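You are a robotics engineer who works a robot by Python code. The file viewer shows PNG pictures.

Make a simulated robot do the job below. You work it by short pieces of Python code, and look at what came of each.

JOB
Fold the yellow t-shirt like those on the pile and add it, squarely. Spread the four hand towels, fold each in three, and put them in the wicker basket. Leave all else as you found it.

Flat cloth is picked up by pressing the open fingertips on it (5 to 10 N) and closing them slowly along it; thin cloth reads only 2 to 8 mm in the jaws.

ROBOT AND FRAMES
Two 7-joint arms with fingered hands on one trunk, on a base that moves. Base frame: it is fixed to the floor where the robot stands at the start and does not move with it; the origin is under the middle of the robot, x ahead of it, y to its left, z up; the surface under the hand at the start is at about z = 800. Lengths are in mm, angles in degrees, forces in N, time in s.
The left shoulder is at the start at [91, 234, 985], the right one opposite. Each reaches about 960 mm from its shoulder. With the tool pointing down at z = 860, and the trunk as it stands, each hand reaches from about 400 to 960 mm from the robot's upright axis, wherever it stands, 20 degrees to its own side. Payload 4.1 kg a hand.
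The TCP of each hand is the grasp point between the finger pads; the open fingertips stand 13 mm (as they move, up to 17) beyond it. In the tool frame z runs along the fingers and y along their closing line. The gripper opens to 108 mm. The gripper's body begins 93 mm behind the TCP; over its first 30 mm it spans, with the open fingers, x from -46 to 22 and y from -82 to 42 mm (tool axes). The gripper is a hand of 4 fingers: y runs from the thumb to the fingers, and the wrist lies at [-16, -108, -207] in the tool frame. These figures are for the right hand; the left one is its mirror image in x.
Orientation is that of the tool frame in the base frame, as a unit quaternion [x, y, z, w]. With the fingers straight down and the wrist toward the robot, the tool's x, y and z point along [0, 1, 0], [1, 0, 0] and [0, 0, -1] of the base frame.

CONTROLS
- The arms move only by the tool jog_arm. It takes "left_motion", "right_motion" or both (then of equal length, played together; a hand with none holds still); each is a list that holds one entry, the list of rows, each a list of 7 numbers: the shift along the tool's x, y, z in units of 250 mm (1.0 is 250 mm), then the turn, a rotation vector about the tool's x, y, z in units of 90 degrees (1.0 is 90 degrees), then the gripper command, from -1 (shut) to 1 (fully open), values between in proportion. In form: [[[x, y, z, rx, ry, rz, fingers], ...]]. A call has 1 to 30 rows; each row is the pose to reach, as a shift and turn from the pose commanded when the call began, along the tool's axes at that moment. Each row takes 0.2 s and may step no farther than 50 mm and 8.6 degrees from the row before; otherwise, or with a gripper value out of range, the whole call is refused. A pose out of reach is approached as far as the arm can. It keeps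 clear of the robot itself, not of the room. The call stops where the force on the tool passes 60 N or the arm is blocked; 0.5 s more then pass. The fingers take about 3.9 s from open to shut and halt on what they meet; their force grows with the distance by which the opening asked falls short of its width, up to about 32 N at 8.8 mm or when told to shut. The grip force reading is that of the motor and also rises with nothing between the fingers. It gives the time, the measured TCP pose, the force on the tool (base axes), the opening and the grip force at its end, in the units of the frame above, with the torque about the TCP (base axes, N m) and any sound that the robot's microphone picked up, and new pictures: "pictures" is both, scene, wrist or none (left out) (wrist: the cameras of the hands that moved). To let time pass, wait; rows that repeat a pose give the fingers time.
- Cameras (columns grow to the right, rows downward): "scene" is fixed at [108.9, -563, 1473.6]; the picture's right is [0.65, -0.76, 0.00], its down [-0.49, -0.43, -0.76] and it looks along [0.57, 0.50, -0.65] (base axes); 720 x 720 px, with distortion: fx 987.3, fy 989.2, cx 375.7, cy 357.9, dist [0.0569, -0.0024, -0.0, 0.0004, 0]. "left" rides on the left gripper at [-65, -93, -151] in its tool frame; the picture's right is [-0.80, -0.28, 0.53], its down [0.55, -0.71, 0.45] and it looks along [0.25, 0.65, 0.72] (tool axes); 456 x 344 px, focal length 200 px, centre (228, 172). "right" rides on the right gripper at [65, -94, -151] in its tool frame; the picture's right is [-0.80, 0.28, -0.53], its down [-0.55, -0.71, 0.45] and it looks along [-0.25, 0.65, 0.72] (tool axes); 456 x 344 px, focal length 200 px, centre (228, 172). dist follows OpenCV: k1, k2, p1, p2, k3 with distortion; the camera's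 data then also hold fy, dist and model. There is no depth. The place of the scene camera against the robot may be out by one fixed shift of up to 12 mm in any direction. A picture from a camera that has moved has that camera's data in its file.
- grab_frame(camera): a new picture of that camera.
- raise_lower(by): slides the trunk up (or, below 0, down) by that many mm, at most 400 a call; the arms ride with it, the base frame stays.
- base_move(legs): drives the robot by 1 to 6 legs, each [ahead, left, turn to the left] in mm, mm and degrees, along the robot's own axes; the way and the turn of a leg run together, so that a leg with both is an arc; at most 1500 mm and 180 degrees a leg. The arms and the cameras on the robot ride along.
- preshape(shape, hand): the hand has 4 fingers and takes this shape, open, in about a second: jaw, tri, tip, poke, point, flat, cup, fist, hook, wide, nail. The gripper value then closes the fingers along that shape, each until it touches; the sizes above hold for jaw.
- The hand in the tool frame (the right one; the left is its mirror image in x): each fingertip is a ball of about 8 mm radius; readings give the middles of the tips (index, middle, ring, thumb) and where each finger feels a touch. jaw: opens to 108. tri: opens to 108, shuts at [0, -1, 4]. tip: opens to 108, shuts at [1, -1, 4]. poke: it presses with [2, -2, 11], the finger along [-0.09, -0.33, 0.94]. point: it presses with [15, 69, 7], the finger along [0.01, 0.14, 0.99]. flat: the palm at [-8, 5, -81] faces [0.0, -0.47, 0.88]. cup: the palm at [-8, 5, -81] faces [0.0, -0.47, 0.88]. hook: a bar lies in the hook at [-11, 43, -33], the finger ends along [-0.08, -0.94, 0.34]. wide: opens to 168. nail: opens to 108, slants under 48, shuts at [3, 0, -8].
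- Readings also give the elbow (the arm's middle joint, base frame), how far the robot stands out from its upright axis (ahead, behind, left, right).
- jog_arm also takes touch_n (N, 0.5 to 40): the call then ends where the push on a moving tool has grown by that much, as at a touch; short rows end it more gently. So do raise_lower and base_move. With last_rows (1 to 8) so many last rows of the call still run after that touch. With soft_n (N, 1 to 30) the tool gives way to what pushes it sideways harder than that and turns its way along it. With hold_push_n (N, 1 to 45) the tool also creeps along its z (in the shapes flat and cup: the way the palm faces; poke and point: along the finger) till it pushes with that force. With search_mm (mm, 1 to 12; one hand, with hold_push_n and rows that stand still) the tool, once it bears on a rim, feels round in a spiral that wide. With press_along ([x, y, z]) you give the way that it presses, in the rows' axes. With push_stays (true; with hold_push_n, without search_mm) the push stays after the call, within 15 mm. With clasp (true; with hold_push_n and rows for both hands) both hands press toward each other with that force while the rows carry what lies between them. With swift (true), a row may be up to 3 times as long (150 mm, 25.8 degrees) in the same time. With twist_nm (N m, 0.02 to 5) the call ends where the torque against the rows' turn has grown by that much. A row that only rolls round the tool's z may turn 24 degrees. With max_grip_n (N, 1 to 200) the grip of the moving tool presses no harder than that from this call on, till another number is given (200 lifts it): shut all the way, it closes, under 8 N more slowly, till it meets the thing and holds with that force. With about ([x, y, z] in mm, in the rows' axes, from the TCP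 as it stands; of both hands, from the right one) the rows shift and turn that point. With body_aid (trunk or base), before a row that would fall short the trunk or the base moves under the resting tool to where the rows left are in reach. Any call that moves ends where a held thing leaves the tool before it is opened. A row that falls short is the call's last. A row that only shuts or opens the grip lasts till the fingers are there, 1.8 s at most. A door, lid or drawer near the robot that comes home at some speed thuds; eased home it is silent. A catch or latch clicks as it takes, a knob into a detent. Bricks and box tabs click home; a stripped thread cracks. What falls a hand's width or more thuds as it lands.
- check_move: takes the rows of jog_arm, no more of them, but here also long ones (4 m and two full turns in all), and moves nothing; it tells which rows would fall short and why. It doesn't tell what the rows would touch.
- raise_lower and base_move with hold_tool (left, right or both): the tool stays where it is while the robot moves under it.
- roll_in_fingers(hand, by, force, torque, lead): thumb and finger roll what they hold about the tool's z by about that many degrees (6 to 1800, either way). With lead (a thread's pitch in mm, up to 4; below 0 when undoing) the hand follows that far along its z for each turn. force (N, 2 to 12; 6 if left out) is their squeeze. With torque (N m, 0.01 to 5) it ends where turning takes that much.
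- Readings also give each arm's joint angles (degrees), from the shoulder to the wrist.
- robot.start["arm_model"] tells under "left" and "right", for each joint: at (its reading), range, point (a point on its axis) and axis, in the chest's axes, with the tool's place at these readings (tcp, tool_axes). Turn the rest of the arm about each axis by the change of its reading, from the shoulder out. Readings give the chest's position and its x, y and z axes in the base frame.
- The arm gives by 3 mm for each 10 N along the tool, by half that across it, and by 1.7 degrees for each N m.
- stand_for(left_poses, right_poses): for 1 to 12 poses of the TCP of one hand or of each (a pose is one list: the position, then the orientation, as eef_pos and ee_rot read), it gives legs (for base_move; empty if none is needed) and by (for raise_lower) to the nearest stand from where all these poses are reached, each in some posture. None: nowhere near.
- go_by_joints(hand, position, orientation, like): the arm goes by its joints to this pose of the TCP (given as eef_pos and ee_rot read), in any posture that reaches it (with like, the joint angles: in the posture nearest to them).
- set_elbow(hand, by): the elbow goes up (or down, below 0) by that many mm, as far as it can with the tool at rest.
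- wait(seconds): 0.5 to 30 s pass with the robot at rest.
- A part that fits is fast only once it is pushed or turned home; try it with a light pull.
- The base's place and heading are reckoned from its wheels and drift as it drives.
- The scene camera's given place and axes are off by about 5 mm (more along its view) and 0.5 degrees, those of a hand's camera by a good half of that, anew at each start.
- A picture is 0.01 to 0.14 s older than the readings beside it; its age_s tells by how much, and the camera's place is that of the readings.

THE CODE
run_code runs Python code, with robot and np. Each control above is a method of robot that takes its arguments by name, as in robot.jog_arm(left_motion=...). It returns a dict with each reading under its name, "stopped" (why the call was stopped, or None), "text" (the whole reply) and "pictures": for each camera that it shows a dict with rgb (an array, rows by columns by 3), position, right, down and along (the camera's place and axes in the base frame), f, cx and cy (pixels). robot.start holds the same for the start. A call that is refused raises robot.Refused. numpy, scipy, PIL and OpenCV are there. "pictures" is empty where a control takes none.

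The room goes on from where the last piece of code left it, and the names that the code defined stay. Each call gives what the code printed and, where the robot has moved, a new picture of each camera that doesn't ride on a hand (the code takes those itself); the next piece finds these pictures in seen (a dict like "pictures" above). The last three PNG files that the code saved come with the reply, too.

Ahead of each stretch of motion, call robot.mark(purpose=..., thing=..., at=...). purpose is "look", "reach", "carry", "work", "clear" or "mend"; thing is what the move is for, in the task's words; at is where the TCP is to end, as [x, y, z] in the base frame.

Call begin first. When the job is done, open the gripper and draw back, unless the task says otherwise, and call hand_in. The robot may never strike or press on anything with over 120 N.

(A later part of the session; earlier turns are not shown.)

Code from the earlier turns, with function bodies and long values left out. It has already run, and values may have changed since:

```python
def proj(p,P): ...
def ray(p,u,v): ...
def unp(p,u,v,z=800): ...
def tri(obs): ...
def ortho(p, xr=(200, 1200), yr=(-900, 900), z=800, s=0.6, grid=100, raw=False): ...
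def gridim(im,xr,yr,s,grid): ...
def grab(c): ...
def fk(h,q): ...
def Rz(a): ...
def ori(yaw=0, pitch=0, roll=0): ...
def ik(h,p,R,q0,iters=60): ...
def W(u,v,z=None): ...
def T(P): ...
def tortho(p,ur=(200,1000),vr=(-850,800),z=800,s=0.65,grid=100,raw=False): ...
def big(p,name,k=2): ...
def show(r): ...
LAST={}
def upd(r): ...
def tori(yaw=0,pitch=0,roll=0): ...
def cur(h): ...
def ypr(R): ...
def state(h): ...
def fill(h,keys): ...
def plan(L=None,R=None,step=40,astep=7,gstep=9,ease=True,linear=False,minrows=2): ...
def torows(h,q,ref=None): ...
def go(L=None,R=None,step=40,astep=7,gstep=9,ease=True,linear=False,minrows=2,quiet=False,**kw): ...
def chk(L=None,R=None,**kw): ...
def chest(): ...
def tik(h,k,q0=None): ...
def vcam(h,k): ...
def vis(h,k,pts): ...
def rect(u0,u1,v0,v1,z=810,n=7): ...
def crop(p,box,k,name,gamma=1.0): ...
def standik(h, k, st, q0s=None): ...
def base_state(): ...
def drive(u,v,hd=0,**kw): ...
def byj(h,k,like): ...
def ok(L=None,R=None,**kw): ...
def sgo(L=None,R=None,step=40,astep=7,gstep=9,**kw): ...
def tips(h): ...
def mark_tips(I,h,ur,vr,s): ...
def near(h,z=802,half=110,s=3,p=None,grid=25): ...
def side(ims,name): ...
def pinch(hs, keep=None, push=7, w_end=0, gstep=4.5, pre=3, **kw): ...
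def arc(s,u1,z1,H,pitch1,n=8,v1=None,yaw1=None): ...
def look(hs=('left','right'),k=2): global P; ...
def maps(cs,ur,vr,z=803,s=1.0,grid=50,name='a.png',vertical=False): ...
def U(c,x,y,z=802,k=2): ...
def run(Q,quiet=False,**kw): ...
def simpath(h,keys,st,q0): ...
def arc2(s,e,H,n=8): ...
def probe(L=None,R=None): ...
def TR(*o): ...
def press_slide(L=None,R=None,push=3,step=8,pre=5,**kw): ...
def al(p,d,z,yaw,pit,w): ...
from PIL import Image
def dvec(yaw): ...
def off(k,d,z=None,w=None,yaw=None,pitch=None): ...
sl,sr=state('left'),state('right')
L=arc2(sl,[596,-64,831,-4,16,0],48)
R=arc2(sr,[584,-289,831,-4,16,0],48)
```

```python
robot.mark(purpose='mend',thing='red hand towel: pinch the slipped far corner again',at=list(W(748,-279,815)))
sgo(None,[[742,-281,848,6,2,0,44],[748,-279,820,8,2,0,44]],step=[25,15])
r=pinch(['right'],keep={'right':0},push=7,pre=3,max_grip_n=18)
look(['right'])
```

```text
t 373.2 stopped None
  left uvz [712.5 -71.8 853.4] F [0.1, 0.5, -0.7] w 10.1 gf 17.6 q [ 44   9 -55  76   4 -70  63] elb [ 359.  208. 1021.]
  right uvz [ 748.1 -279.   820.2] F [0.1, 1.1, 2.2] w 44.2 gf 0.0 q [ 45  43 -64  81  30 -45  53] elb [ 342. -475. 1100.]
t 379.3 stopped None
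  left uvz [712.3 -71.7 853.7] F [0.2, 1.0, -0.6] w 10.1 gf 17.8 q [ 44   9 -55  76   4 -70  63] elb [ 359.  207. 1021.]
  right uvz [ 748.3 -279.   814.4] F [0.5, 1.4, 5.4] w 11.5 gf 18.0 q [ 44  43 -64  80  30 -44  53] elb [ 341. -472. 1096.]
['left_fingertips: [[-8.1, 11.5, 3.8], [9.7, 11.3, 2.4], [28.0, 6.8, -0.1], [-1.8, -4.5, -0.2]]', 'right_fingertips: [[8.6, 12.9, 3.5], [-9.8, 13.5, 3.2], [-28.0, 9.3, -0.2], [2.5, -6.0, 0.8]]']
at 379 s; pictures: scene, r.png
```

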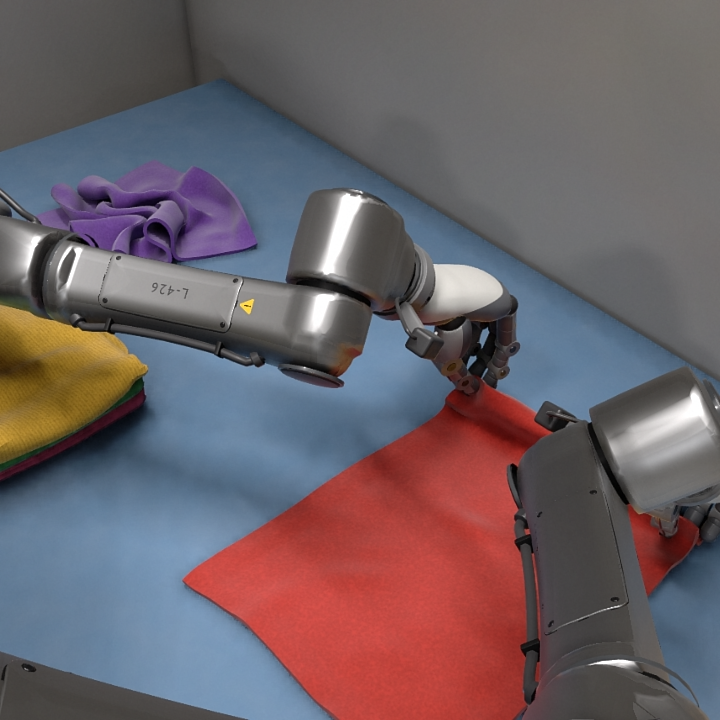

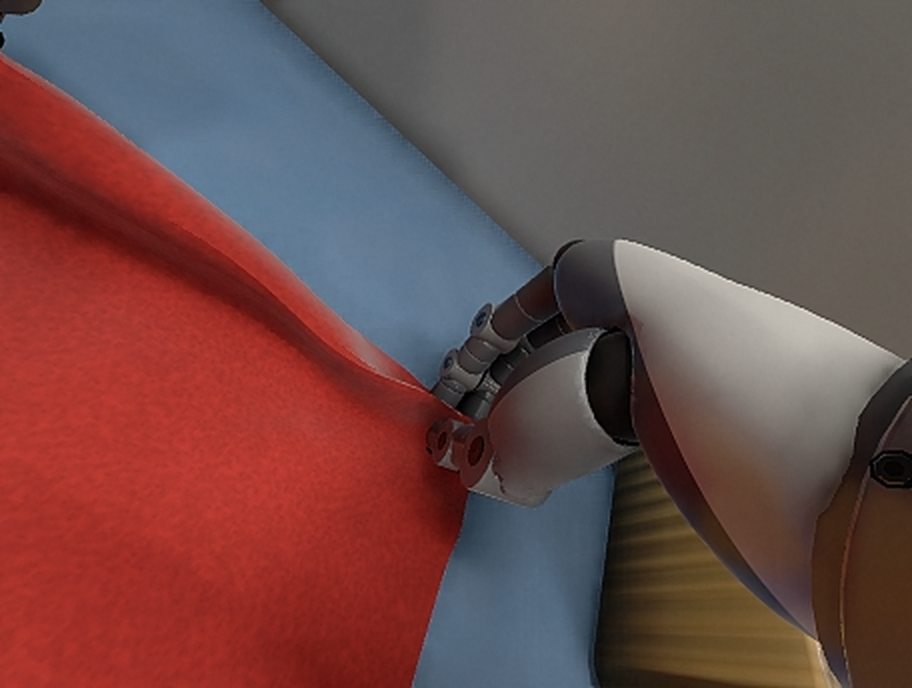

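```python
maps(['scene','left','right'],(330,800),(-380,0),s=1.4,z=803)
print(U('scene',183,581))
```

```text
[397. -56. 802.]
at 379 s; pictures: a.png
```

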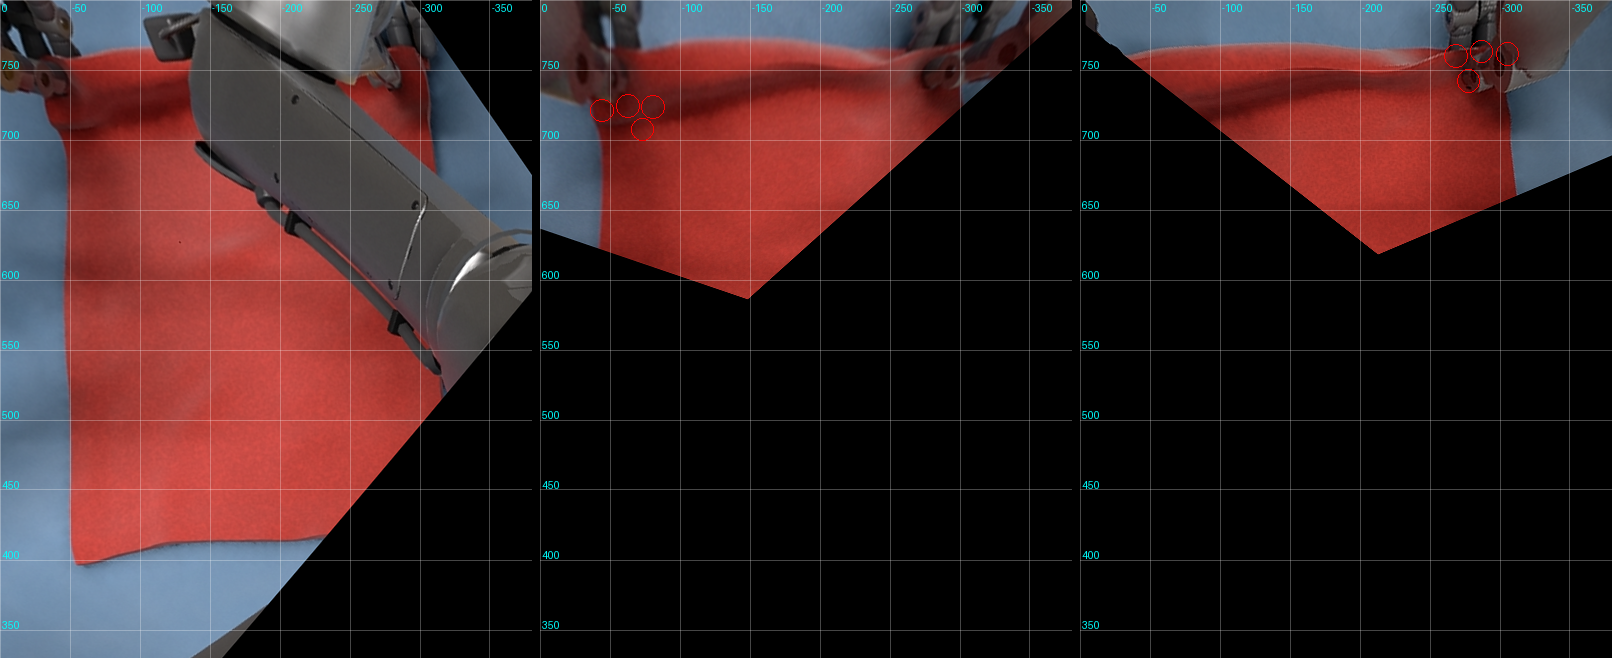

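```python
robot.mark(purpose='work',thing='red hand towel: fold the far third over',at=list(W(607,-180,831)))
L=[[712,-71,856,-4,7],[700,-71,863,-3,8],[668,-70,872,-2,10],[635,-69,864,0,12],[610,-69,845,1,15],[602,-69,831,1,16]]
R=[[742,-281,836,7,4],[718,-285,862,5,7],[680,-288,873,3,10],[646,-289,864,2,12],[621,-289,845,1,15],[613,-289,831,1,16]]
sgo(L,R,step=[12,16,20,20,20,15])
look()
maps(['scene','left','right'],(330,780),(-380,0),s=1.4,z=808)
```

```text
t 382.3 stopped None
  left uvz [601.8 -68.9 831. ] F [0.4, -1.2, 0.0] w 9.8 gf 18.0 q [ 29  11 -63  92 -21 -78  76] elb [276. 237. 957.]
  right uvz [ 611.9 -288.4  832.5] F [1.1, 0.2, 1.3] w 9.8 gf 18.4 q [ 20  50 -54 108  -7 -53  76] elb [ 204. -535. 1044.]
at 382 s; pictures: scene, l.png, r.png, a.png
```

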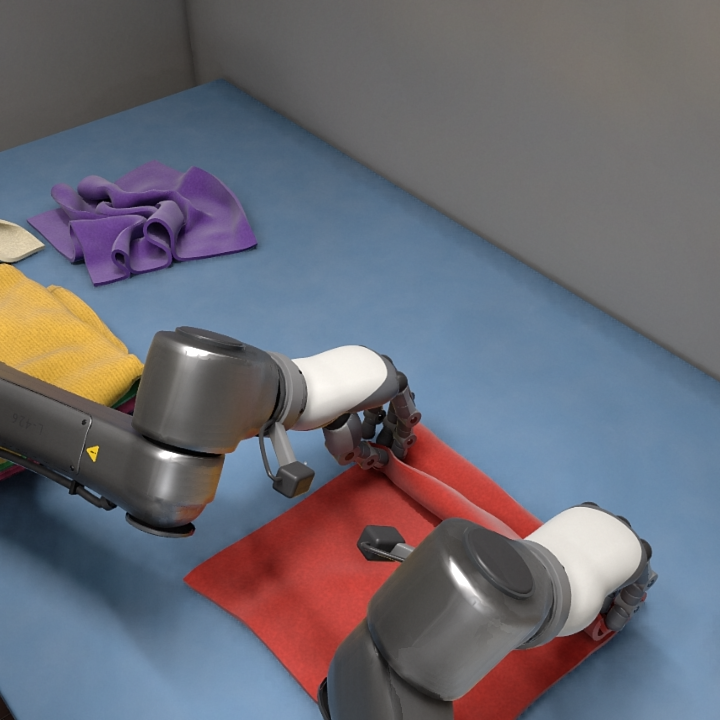

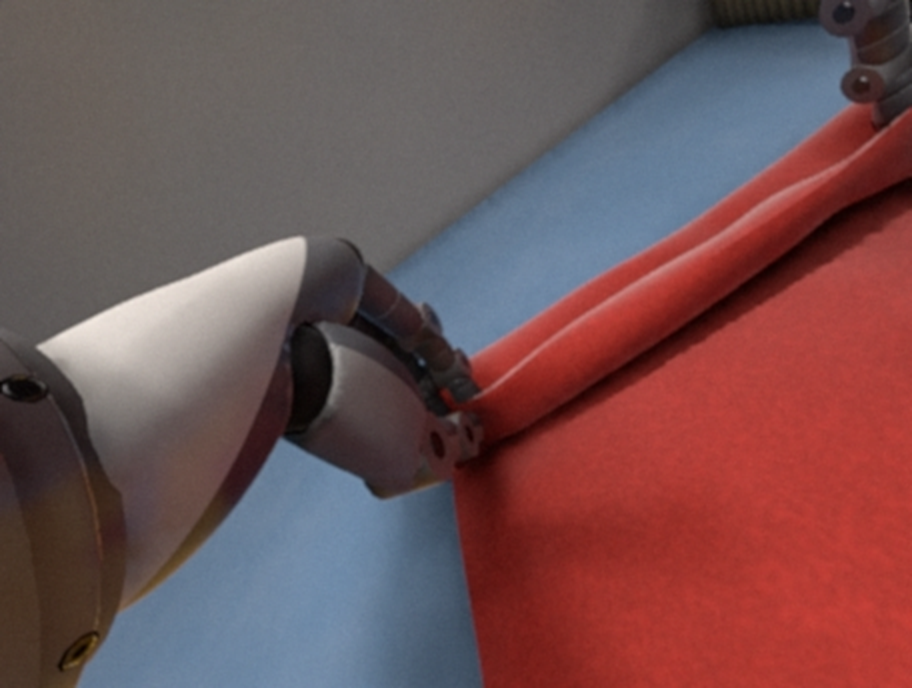

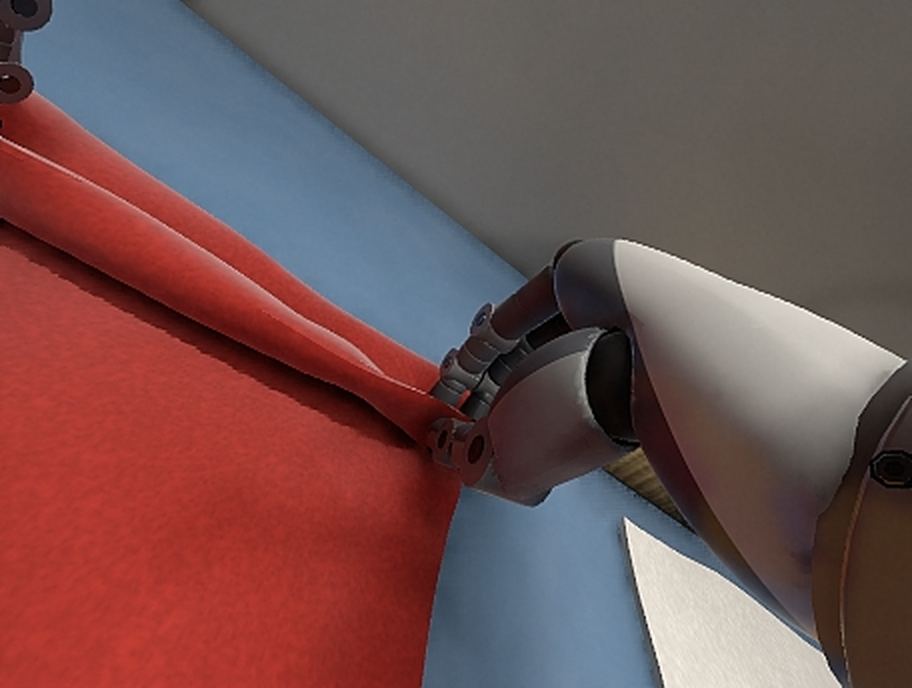

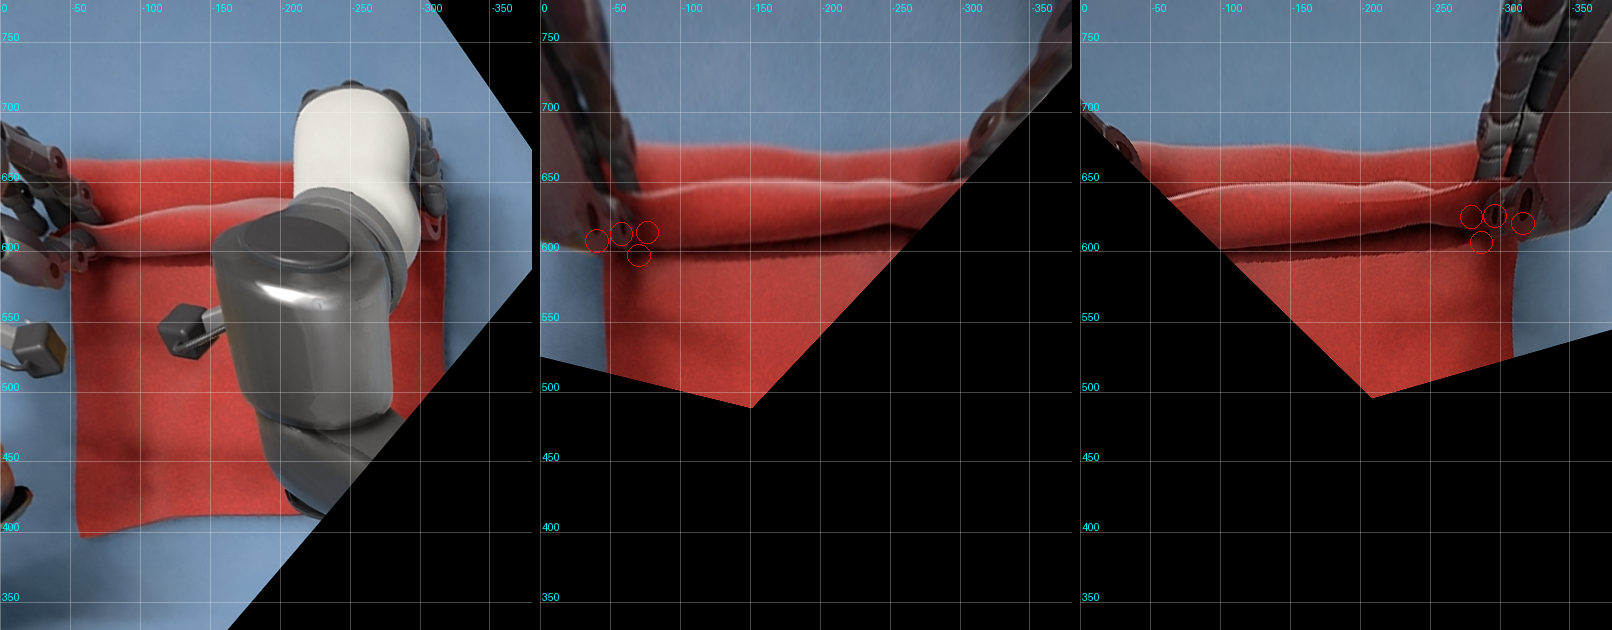

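```python
robot.mark(purpose='clear',thing='red hand towel: let the hem fall forward',at=list(W(430,-185,900)))
sl,sr=state('left'),state('right')
L=[off(sl,-14,831,36,pitch=6),off(sl,-52,828,44,pitch=2),off(sl,-80,855,44,pitch=0),[440,-72,915,-25,-8,0,44]]
R=[off(sr,-14,832,36,pitch=6),off(sr,-52,829,44,pitch=2),off(sr,-80,855,44,pitch=0),[450,-295,915,25,-8,0,44]]
sgo(L,R,step=[15,16,25,40],gstep=7)
look()
maps(['scene','left','right'],(330,780),(-380,0),s=1.4,z=804)
```

```text
t 386.4 stopped None
  left uvz [440.7 -71.1 915.2] F [0.1, -0.4, 0.1] w 41.2 gf 0.1 q [  31   14  -61  126   12 -105   54] elb [290. 260. 969.]
  right uvz [ 450.3 -294.7  914.9] F [3.0, 1.4, 0.0] w 44.2 gf 0.1 q [ 26  74 -59 140  33 -61  54] elb [ 192. -619. 1188.]
at 386 s; pictures: scene, l.png, r.png, a.png
```

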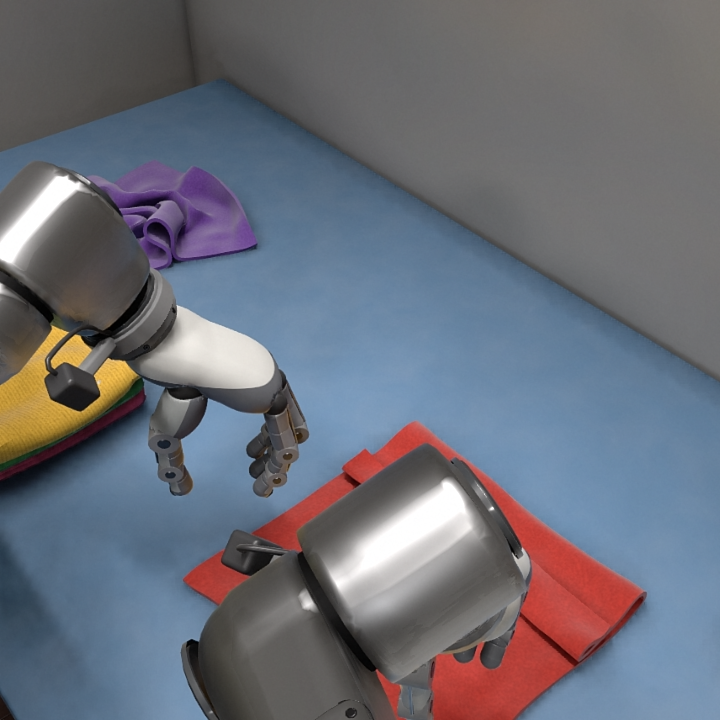

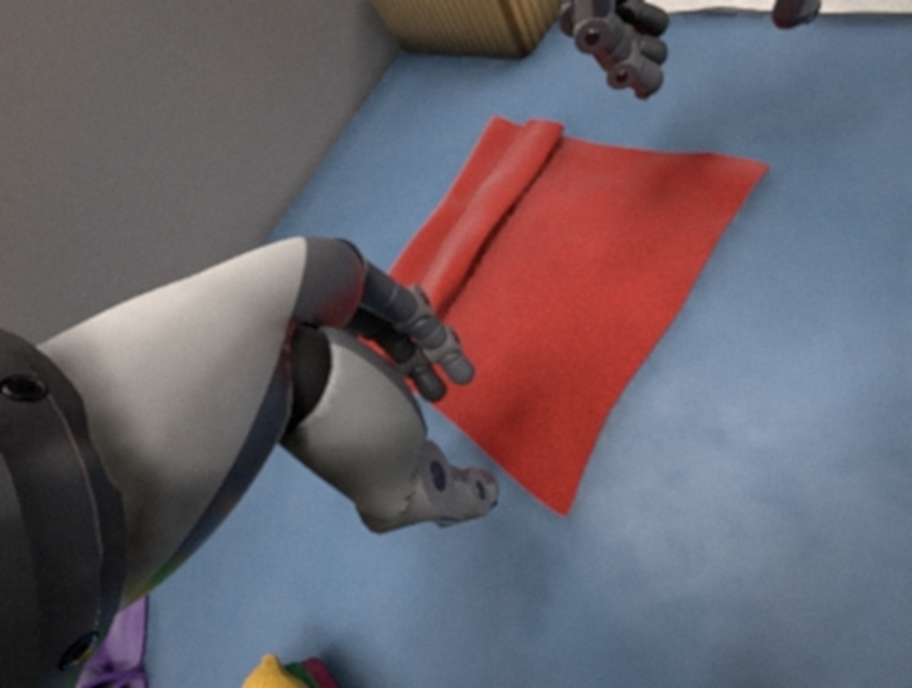

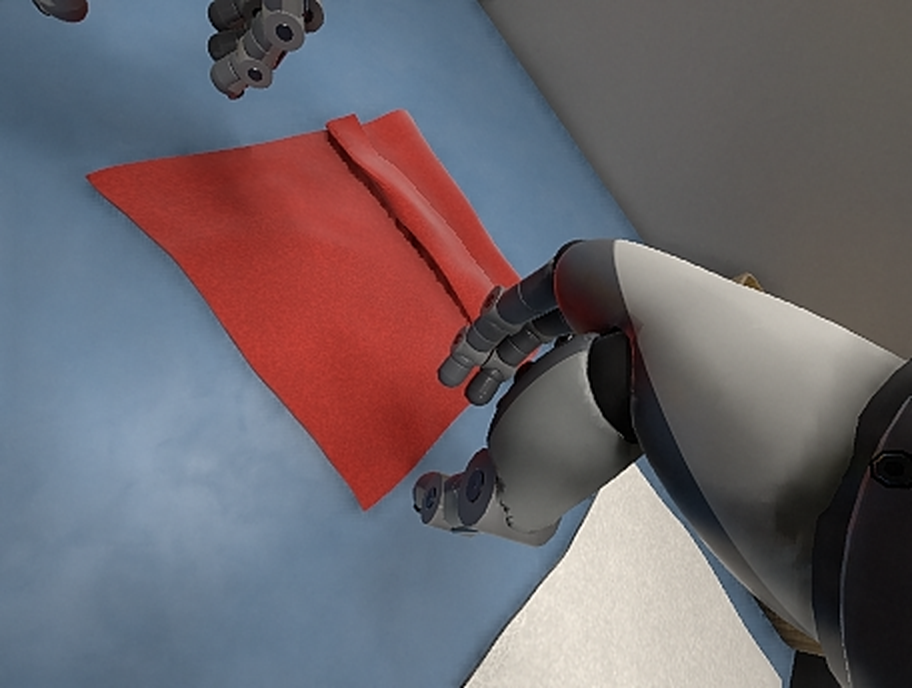

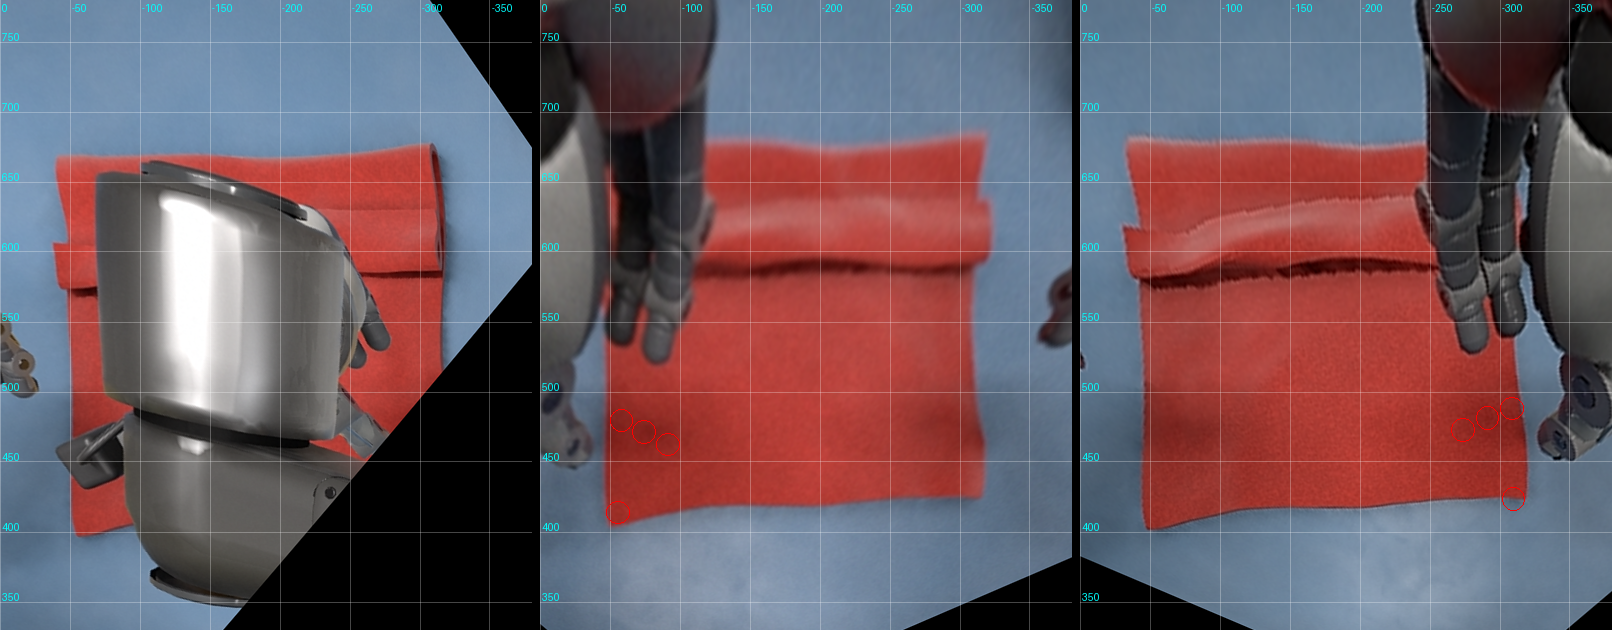

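```python
robot.mark(purpose='mend',thing='red hand towel: brush the turned-back hem flat',at=list(W(500,-180,830)))
L=[[575,-72,872,-8,-11,0,44],[600,-72,845,-5,-12,0,44],[597,-72,828.5,-5,-12,0,44],[560,-72,828.5,-6,-12,0,44],[505,-72,828.5,-10,-12,0,44],[455,-72,870,-20,-6,0,44]]
R=[[595,-290,872,8,-11,0,44],[622,-290,845,5,-12,0,44],[619,-290,829.5,5,-12,0,44],[575,-290,829.5,6,-12,0,44],[508,-290,829.5,10,-12,0,44],[468,-292,870,20,-6,0,44]]
sgo(L,R,step=[40,22,12,15,18,30])
look()
maps(['scene','left','right'],(330,780),(-380,0),s=1.4,z=804)
```

```text
t 390.2 stopped None
  left uvz [454.8 -73.3 869.8] F [0.9, -1.1, 0.0] w 41.2 gf 0.0 q [ 32  19 -69 120   9 -95  64] elb [298. 286. 979.]
  right uvz [ 468.3 -291.8  870.1] F [0.2, 0.8, -0.3] w 44.2 gf 0.1 q [ 24  69 -62 133  24 -59  59] elb [ 193. -605. 1150.]
at 390 s; pictures: scene, l.png, r.png, a.png
```

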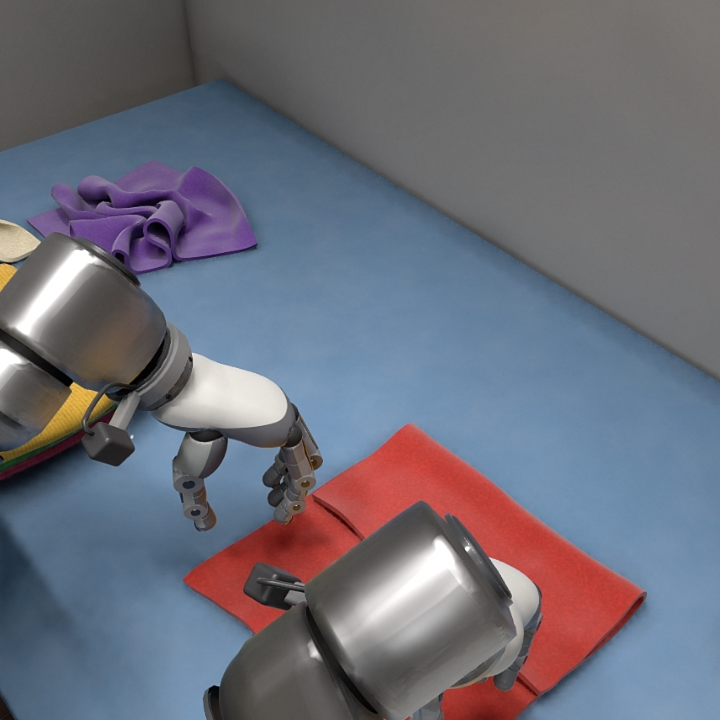

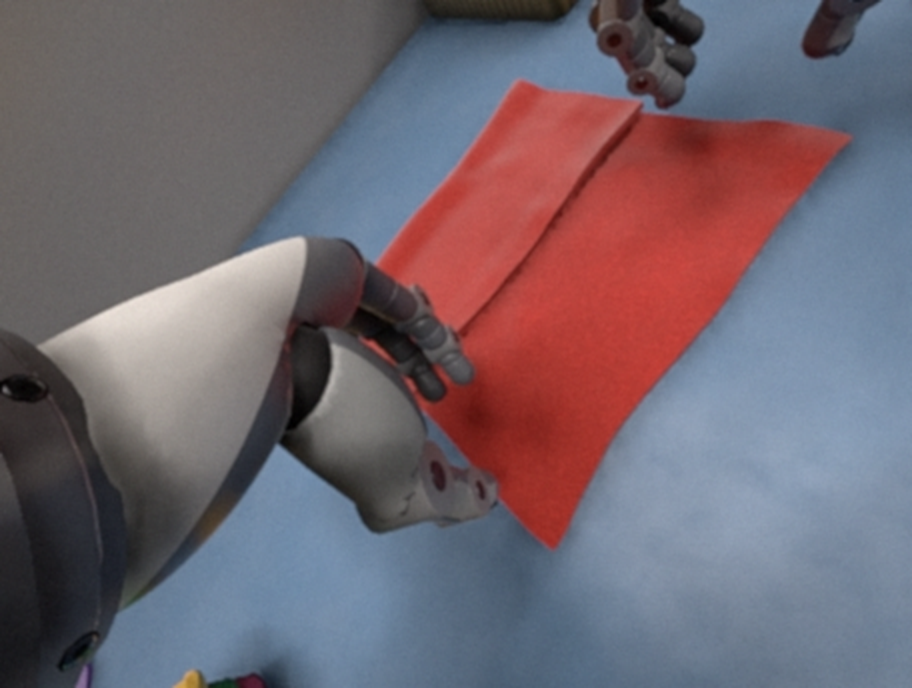

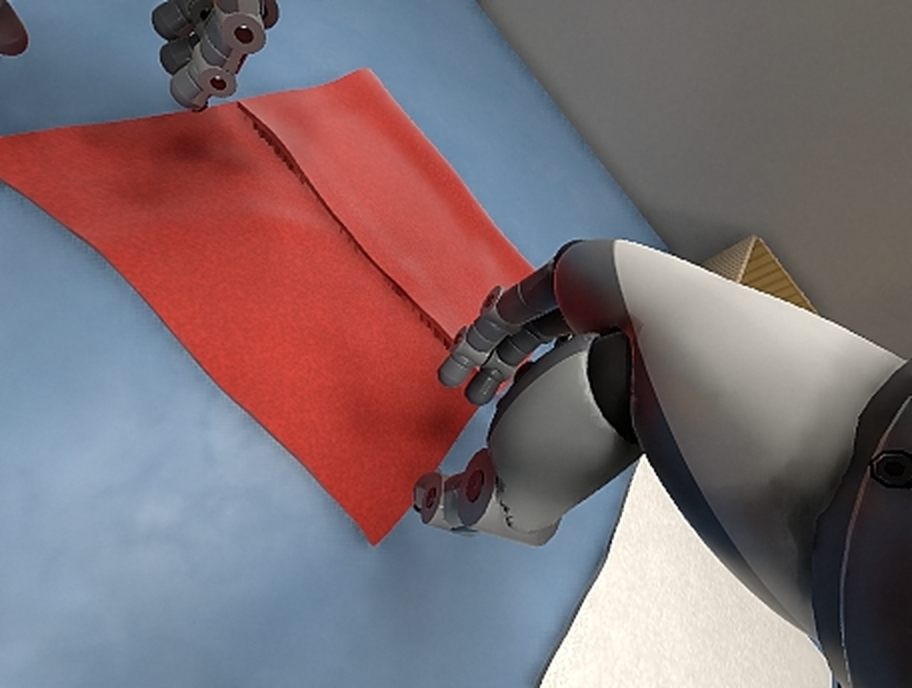

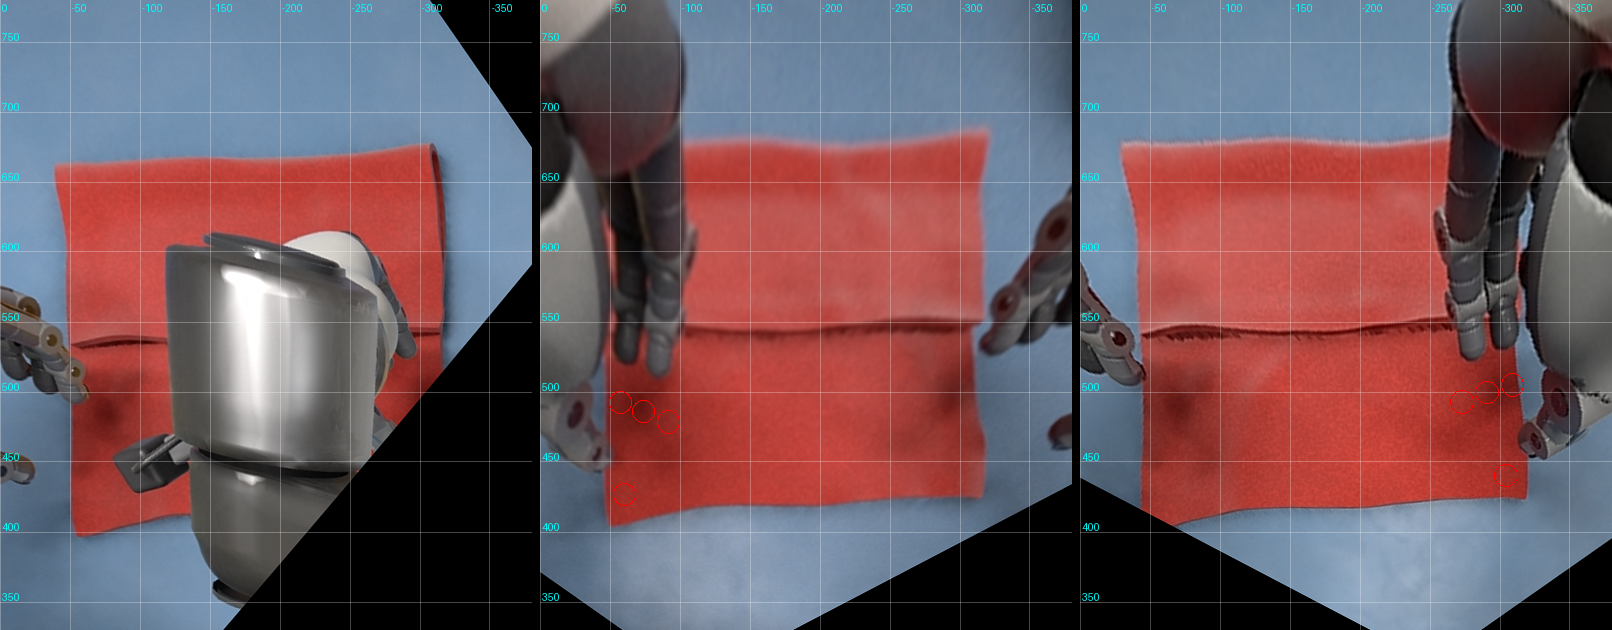

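```python
robot.mark(purpose='work',thing='red hand towel: fold the near third over',at=list(W(588,-182,834)))
L=[[442,-74,840,-10,1,0,43],[441,-75,819,-6,2,0,43]]
R=[[458,-291,840,8,1,0,43],[456,-291,819.5,3,2,0,43]]
sgo(L,R,step=[25,14])
r=pinch(['left','right'],keep={'left':0.8,'right':0.8},push=7,pre=3,max_grip_n=18)
look(); side([Image.open('l.png').crop((330,280,650,580)),Image.open('r.png').crop((280,280,600,580))],'a.png')
print(state('left').round(),state('right').round())
```

```text
t 391.7 stopped None
  left uvz [440.  -74.6 818.5] F [0.2, -1.4, 0.8] w 42.0 gf 0.1 q [ 25  16 -75 113 -10 -93  77] elb [248. 275. 947.]
  right uvz [ 455.6 -292.1  819.3] F [-0.3, 0.5, 0.3] w 44.2 gf 0.1 q [ 10  59 -58 128  -1 -64  74] elb [ 137. -580. 1073.]
t 395.2 stopped None
  left uvz [456.4 -77.3 814.1] F [-2.6, 0.3, 7.8] w 13.4 gf 18.2 q [ 26  16 -74 110  -9 -91  76] elb [254. 272. 950.]
  right uvz [ 471.2 -290.8  814.2] F [-1.9, -0.2, 7.6] w 12.6 gf 18.1 q [ 11  58 -58 125   0 -63  74] elb [ 147. -574. 1067.]
['left_fingertips: [[-7.3, 14.5, 4.0], [10.1, 13.3, 3.1], [28.4, 10.3, 0.2], [-2.3, -3.4, -1.2]]', 'right_fingertips: [[7.5, 13.9, 4.0], [-9.4, 13.1, 4.2], [-28.1, 9.1, 0.7], [2.0, -3.6, -0.3]]']
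[456. -77. 814.  -6.   2.  -0.   0.] [ 471. -291.  814.    3.    2.    0.    0.]
at 395 s; pictures: scene, l.png, r.png, a.png
```

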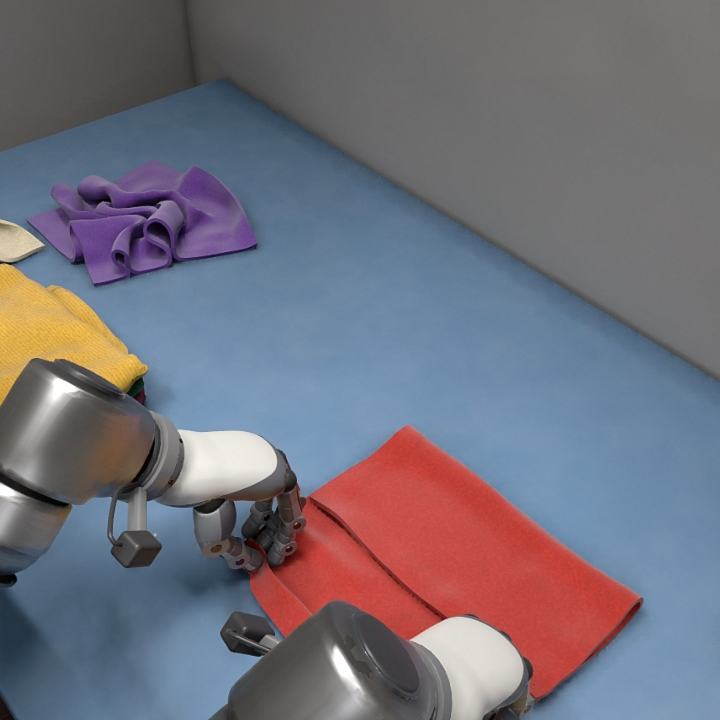

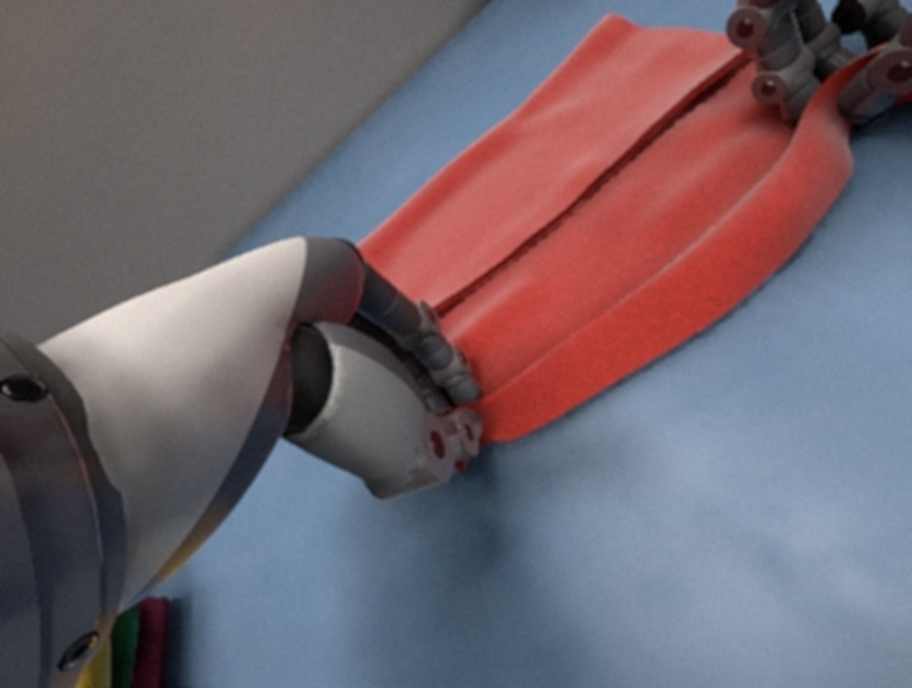

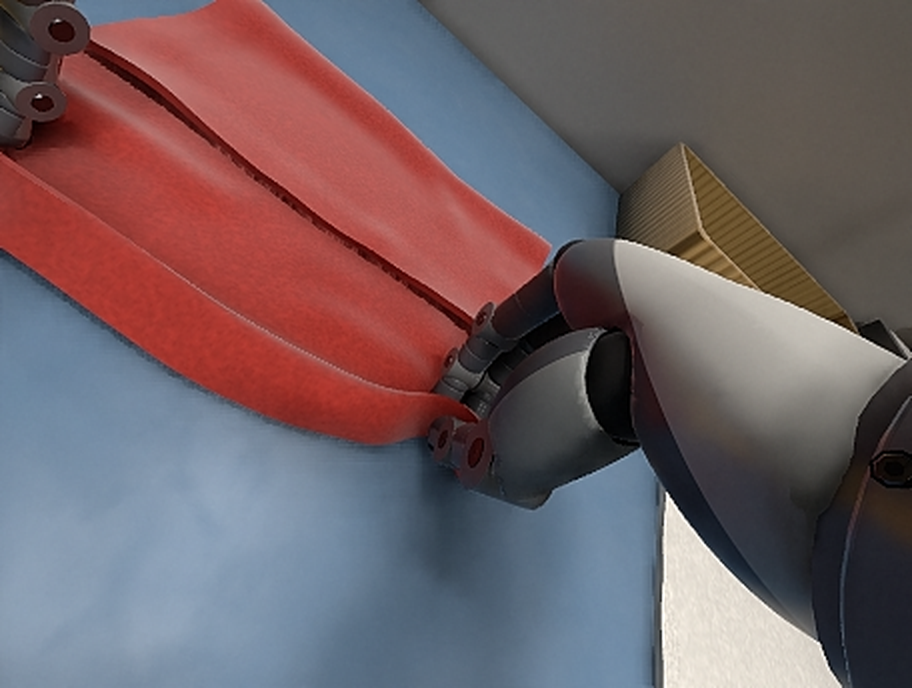

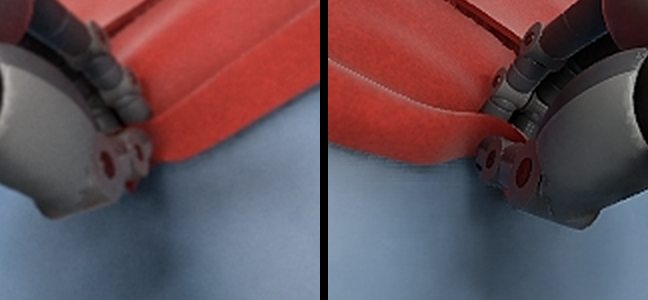

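```python
sl,sr=state('left'),state('right')
L=arc2(sl,[585,-74,837,-4,-14,0],40); R=arc2(sr,[587,-289,837,4,-14,0],40)
sgo(L,R,step=18)
look()
maps(['scene','left','right'],(430,780),(-380,0),s=1.4,z=812)
```

```text
t 398.0 stopped None
  left uvz [585.  -72.9 837.8] F [-0.7, -1.7, 2.0] w 8.4 gf 17.8 q [ 42  13 -59  93  22 -90  67] elb [ 352.  234. 1015.]
  right uvz [ 586.8 -288.9  837.8] F [-2.3, -0.2, 1.8] w 7.6 gf 18.2 q [ 35  53 -58 110  38 -70  59] elb [ 279. -537. 1104.]
at 398 s; pictures: scene, l.png, r.png, a.png
```

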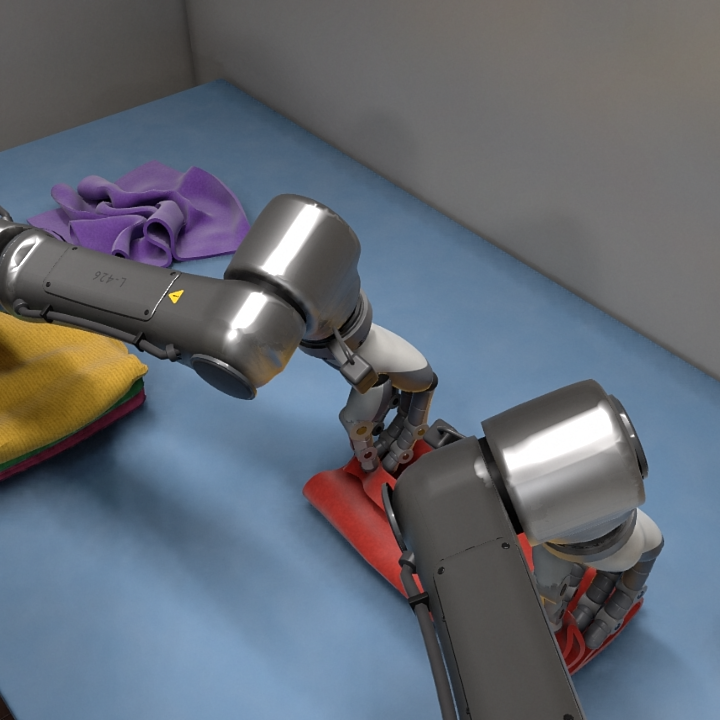

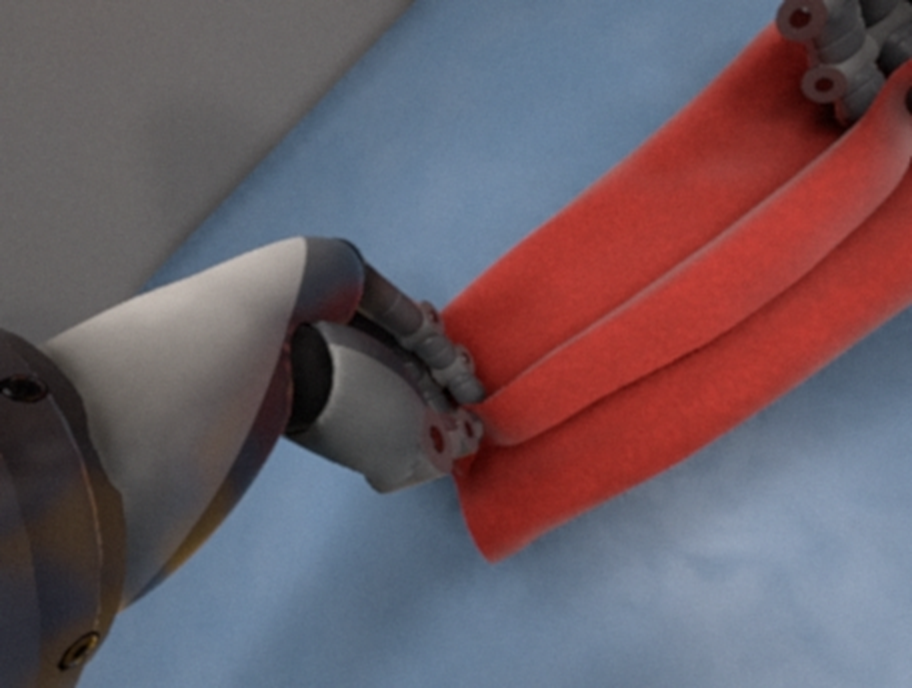

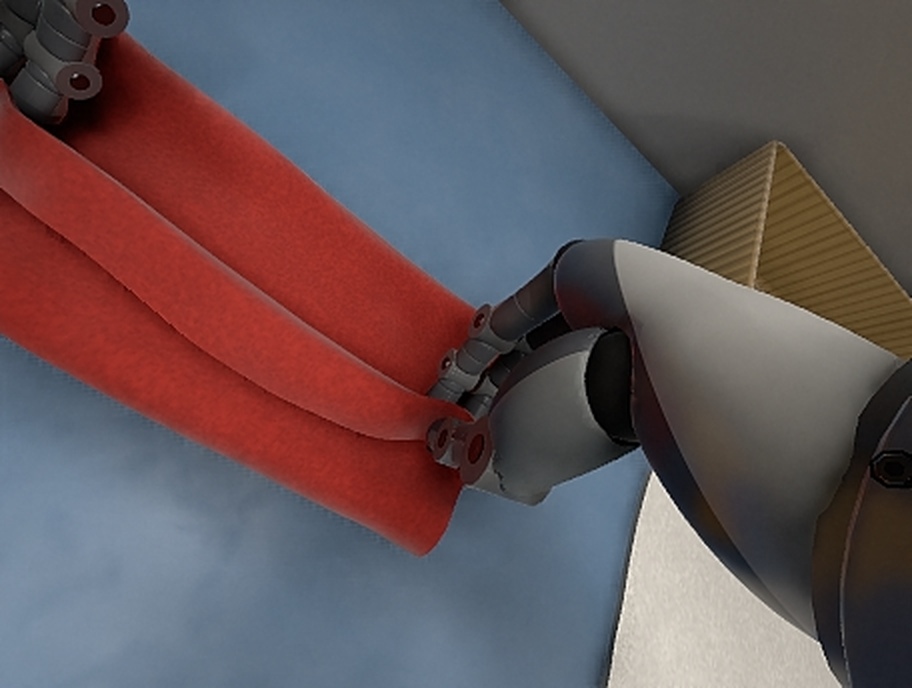

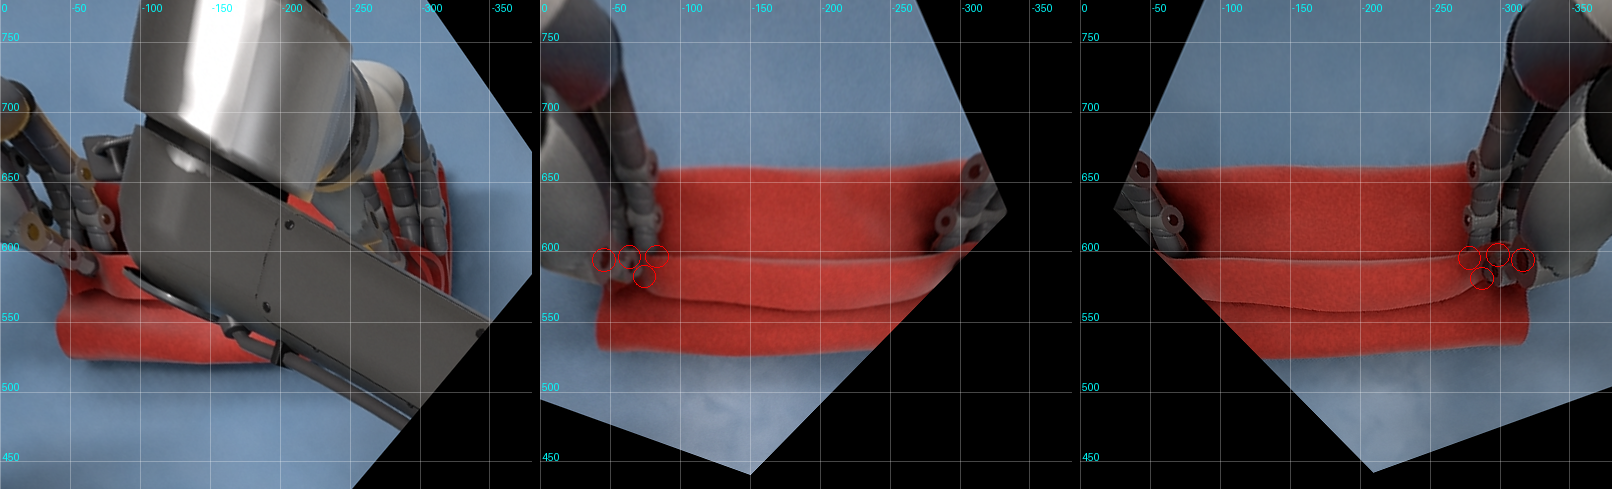

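```python
robot.mark(purpose='work',thing='red hand towel: brush the hem flat',at=list(W(670,-182,833)))
L=[[584,-74,841,-4,0,0,42],[581,-74,833,-4,10,0,44],[620,-74,832,-4,11,0,44],[664,-74,833,-4,11,0,44],[680,-76,860,-6,4,0,46],[620,-80,905,-12,-12,0,48]]
R=[[586,-289,841,4,0,0,42],[583,-289,834,4,10,0,44],[622,-289,833,4,11,0,44],[668,-289,834,4,11,0,44],[684,-287,860,6,4,0,46],[624,-282,905,12,-12,0,48]]
sgo(L,R,step=[15,12,15,15,22,35],gstep=8,astep=6)
look()
maps(['scene','left','right'],(430,780),(-380,0),s=1.4,z=812)
```

```text
t 402.2 stopped None
  left uvz [620.5 -80.3 904.6] F [0.4, -0.6, 1.6] w 47.9 gf 0.0 q [ 50  16 -58  95  29 -90  61] elb [ 392.  240. 1060.]
  right uvz [ 624.7 -281.6  904.8] F [-0.9, 0.5, 0.0] w 46.5 gf 0.0 q [ 45  57 -60 110  48 -67  52] elb [ 313. -543. 1159.]
at 402 s; pictures: scene, l.png, r.png, a.png
```

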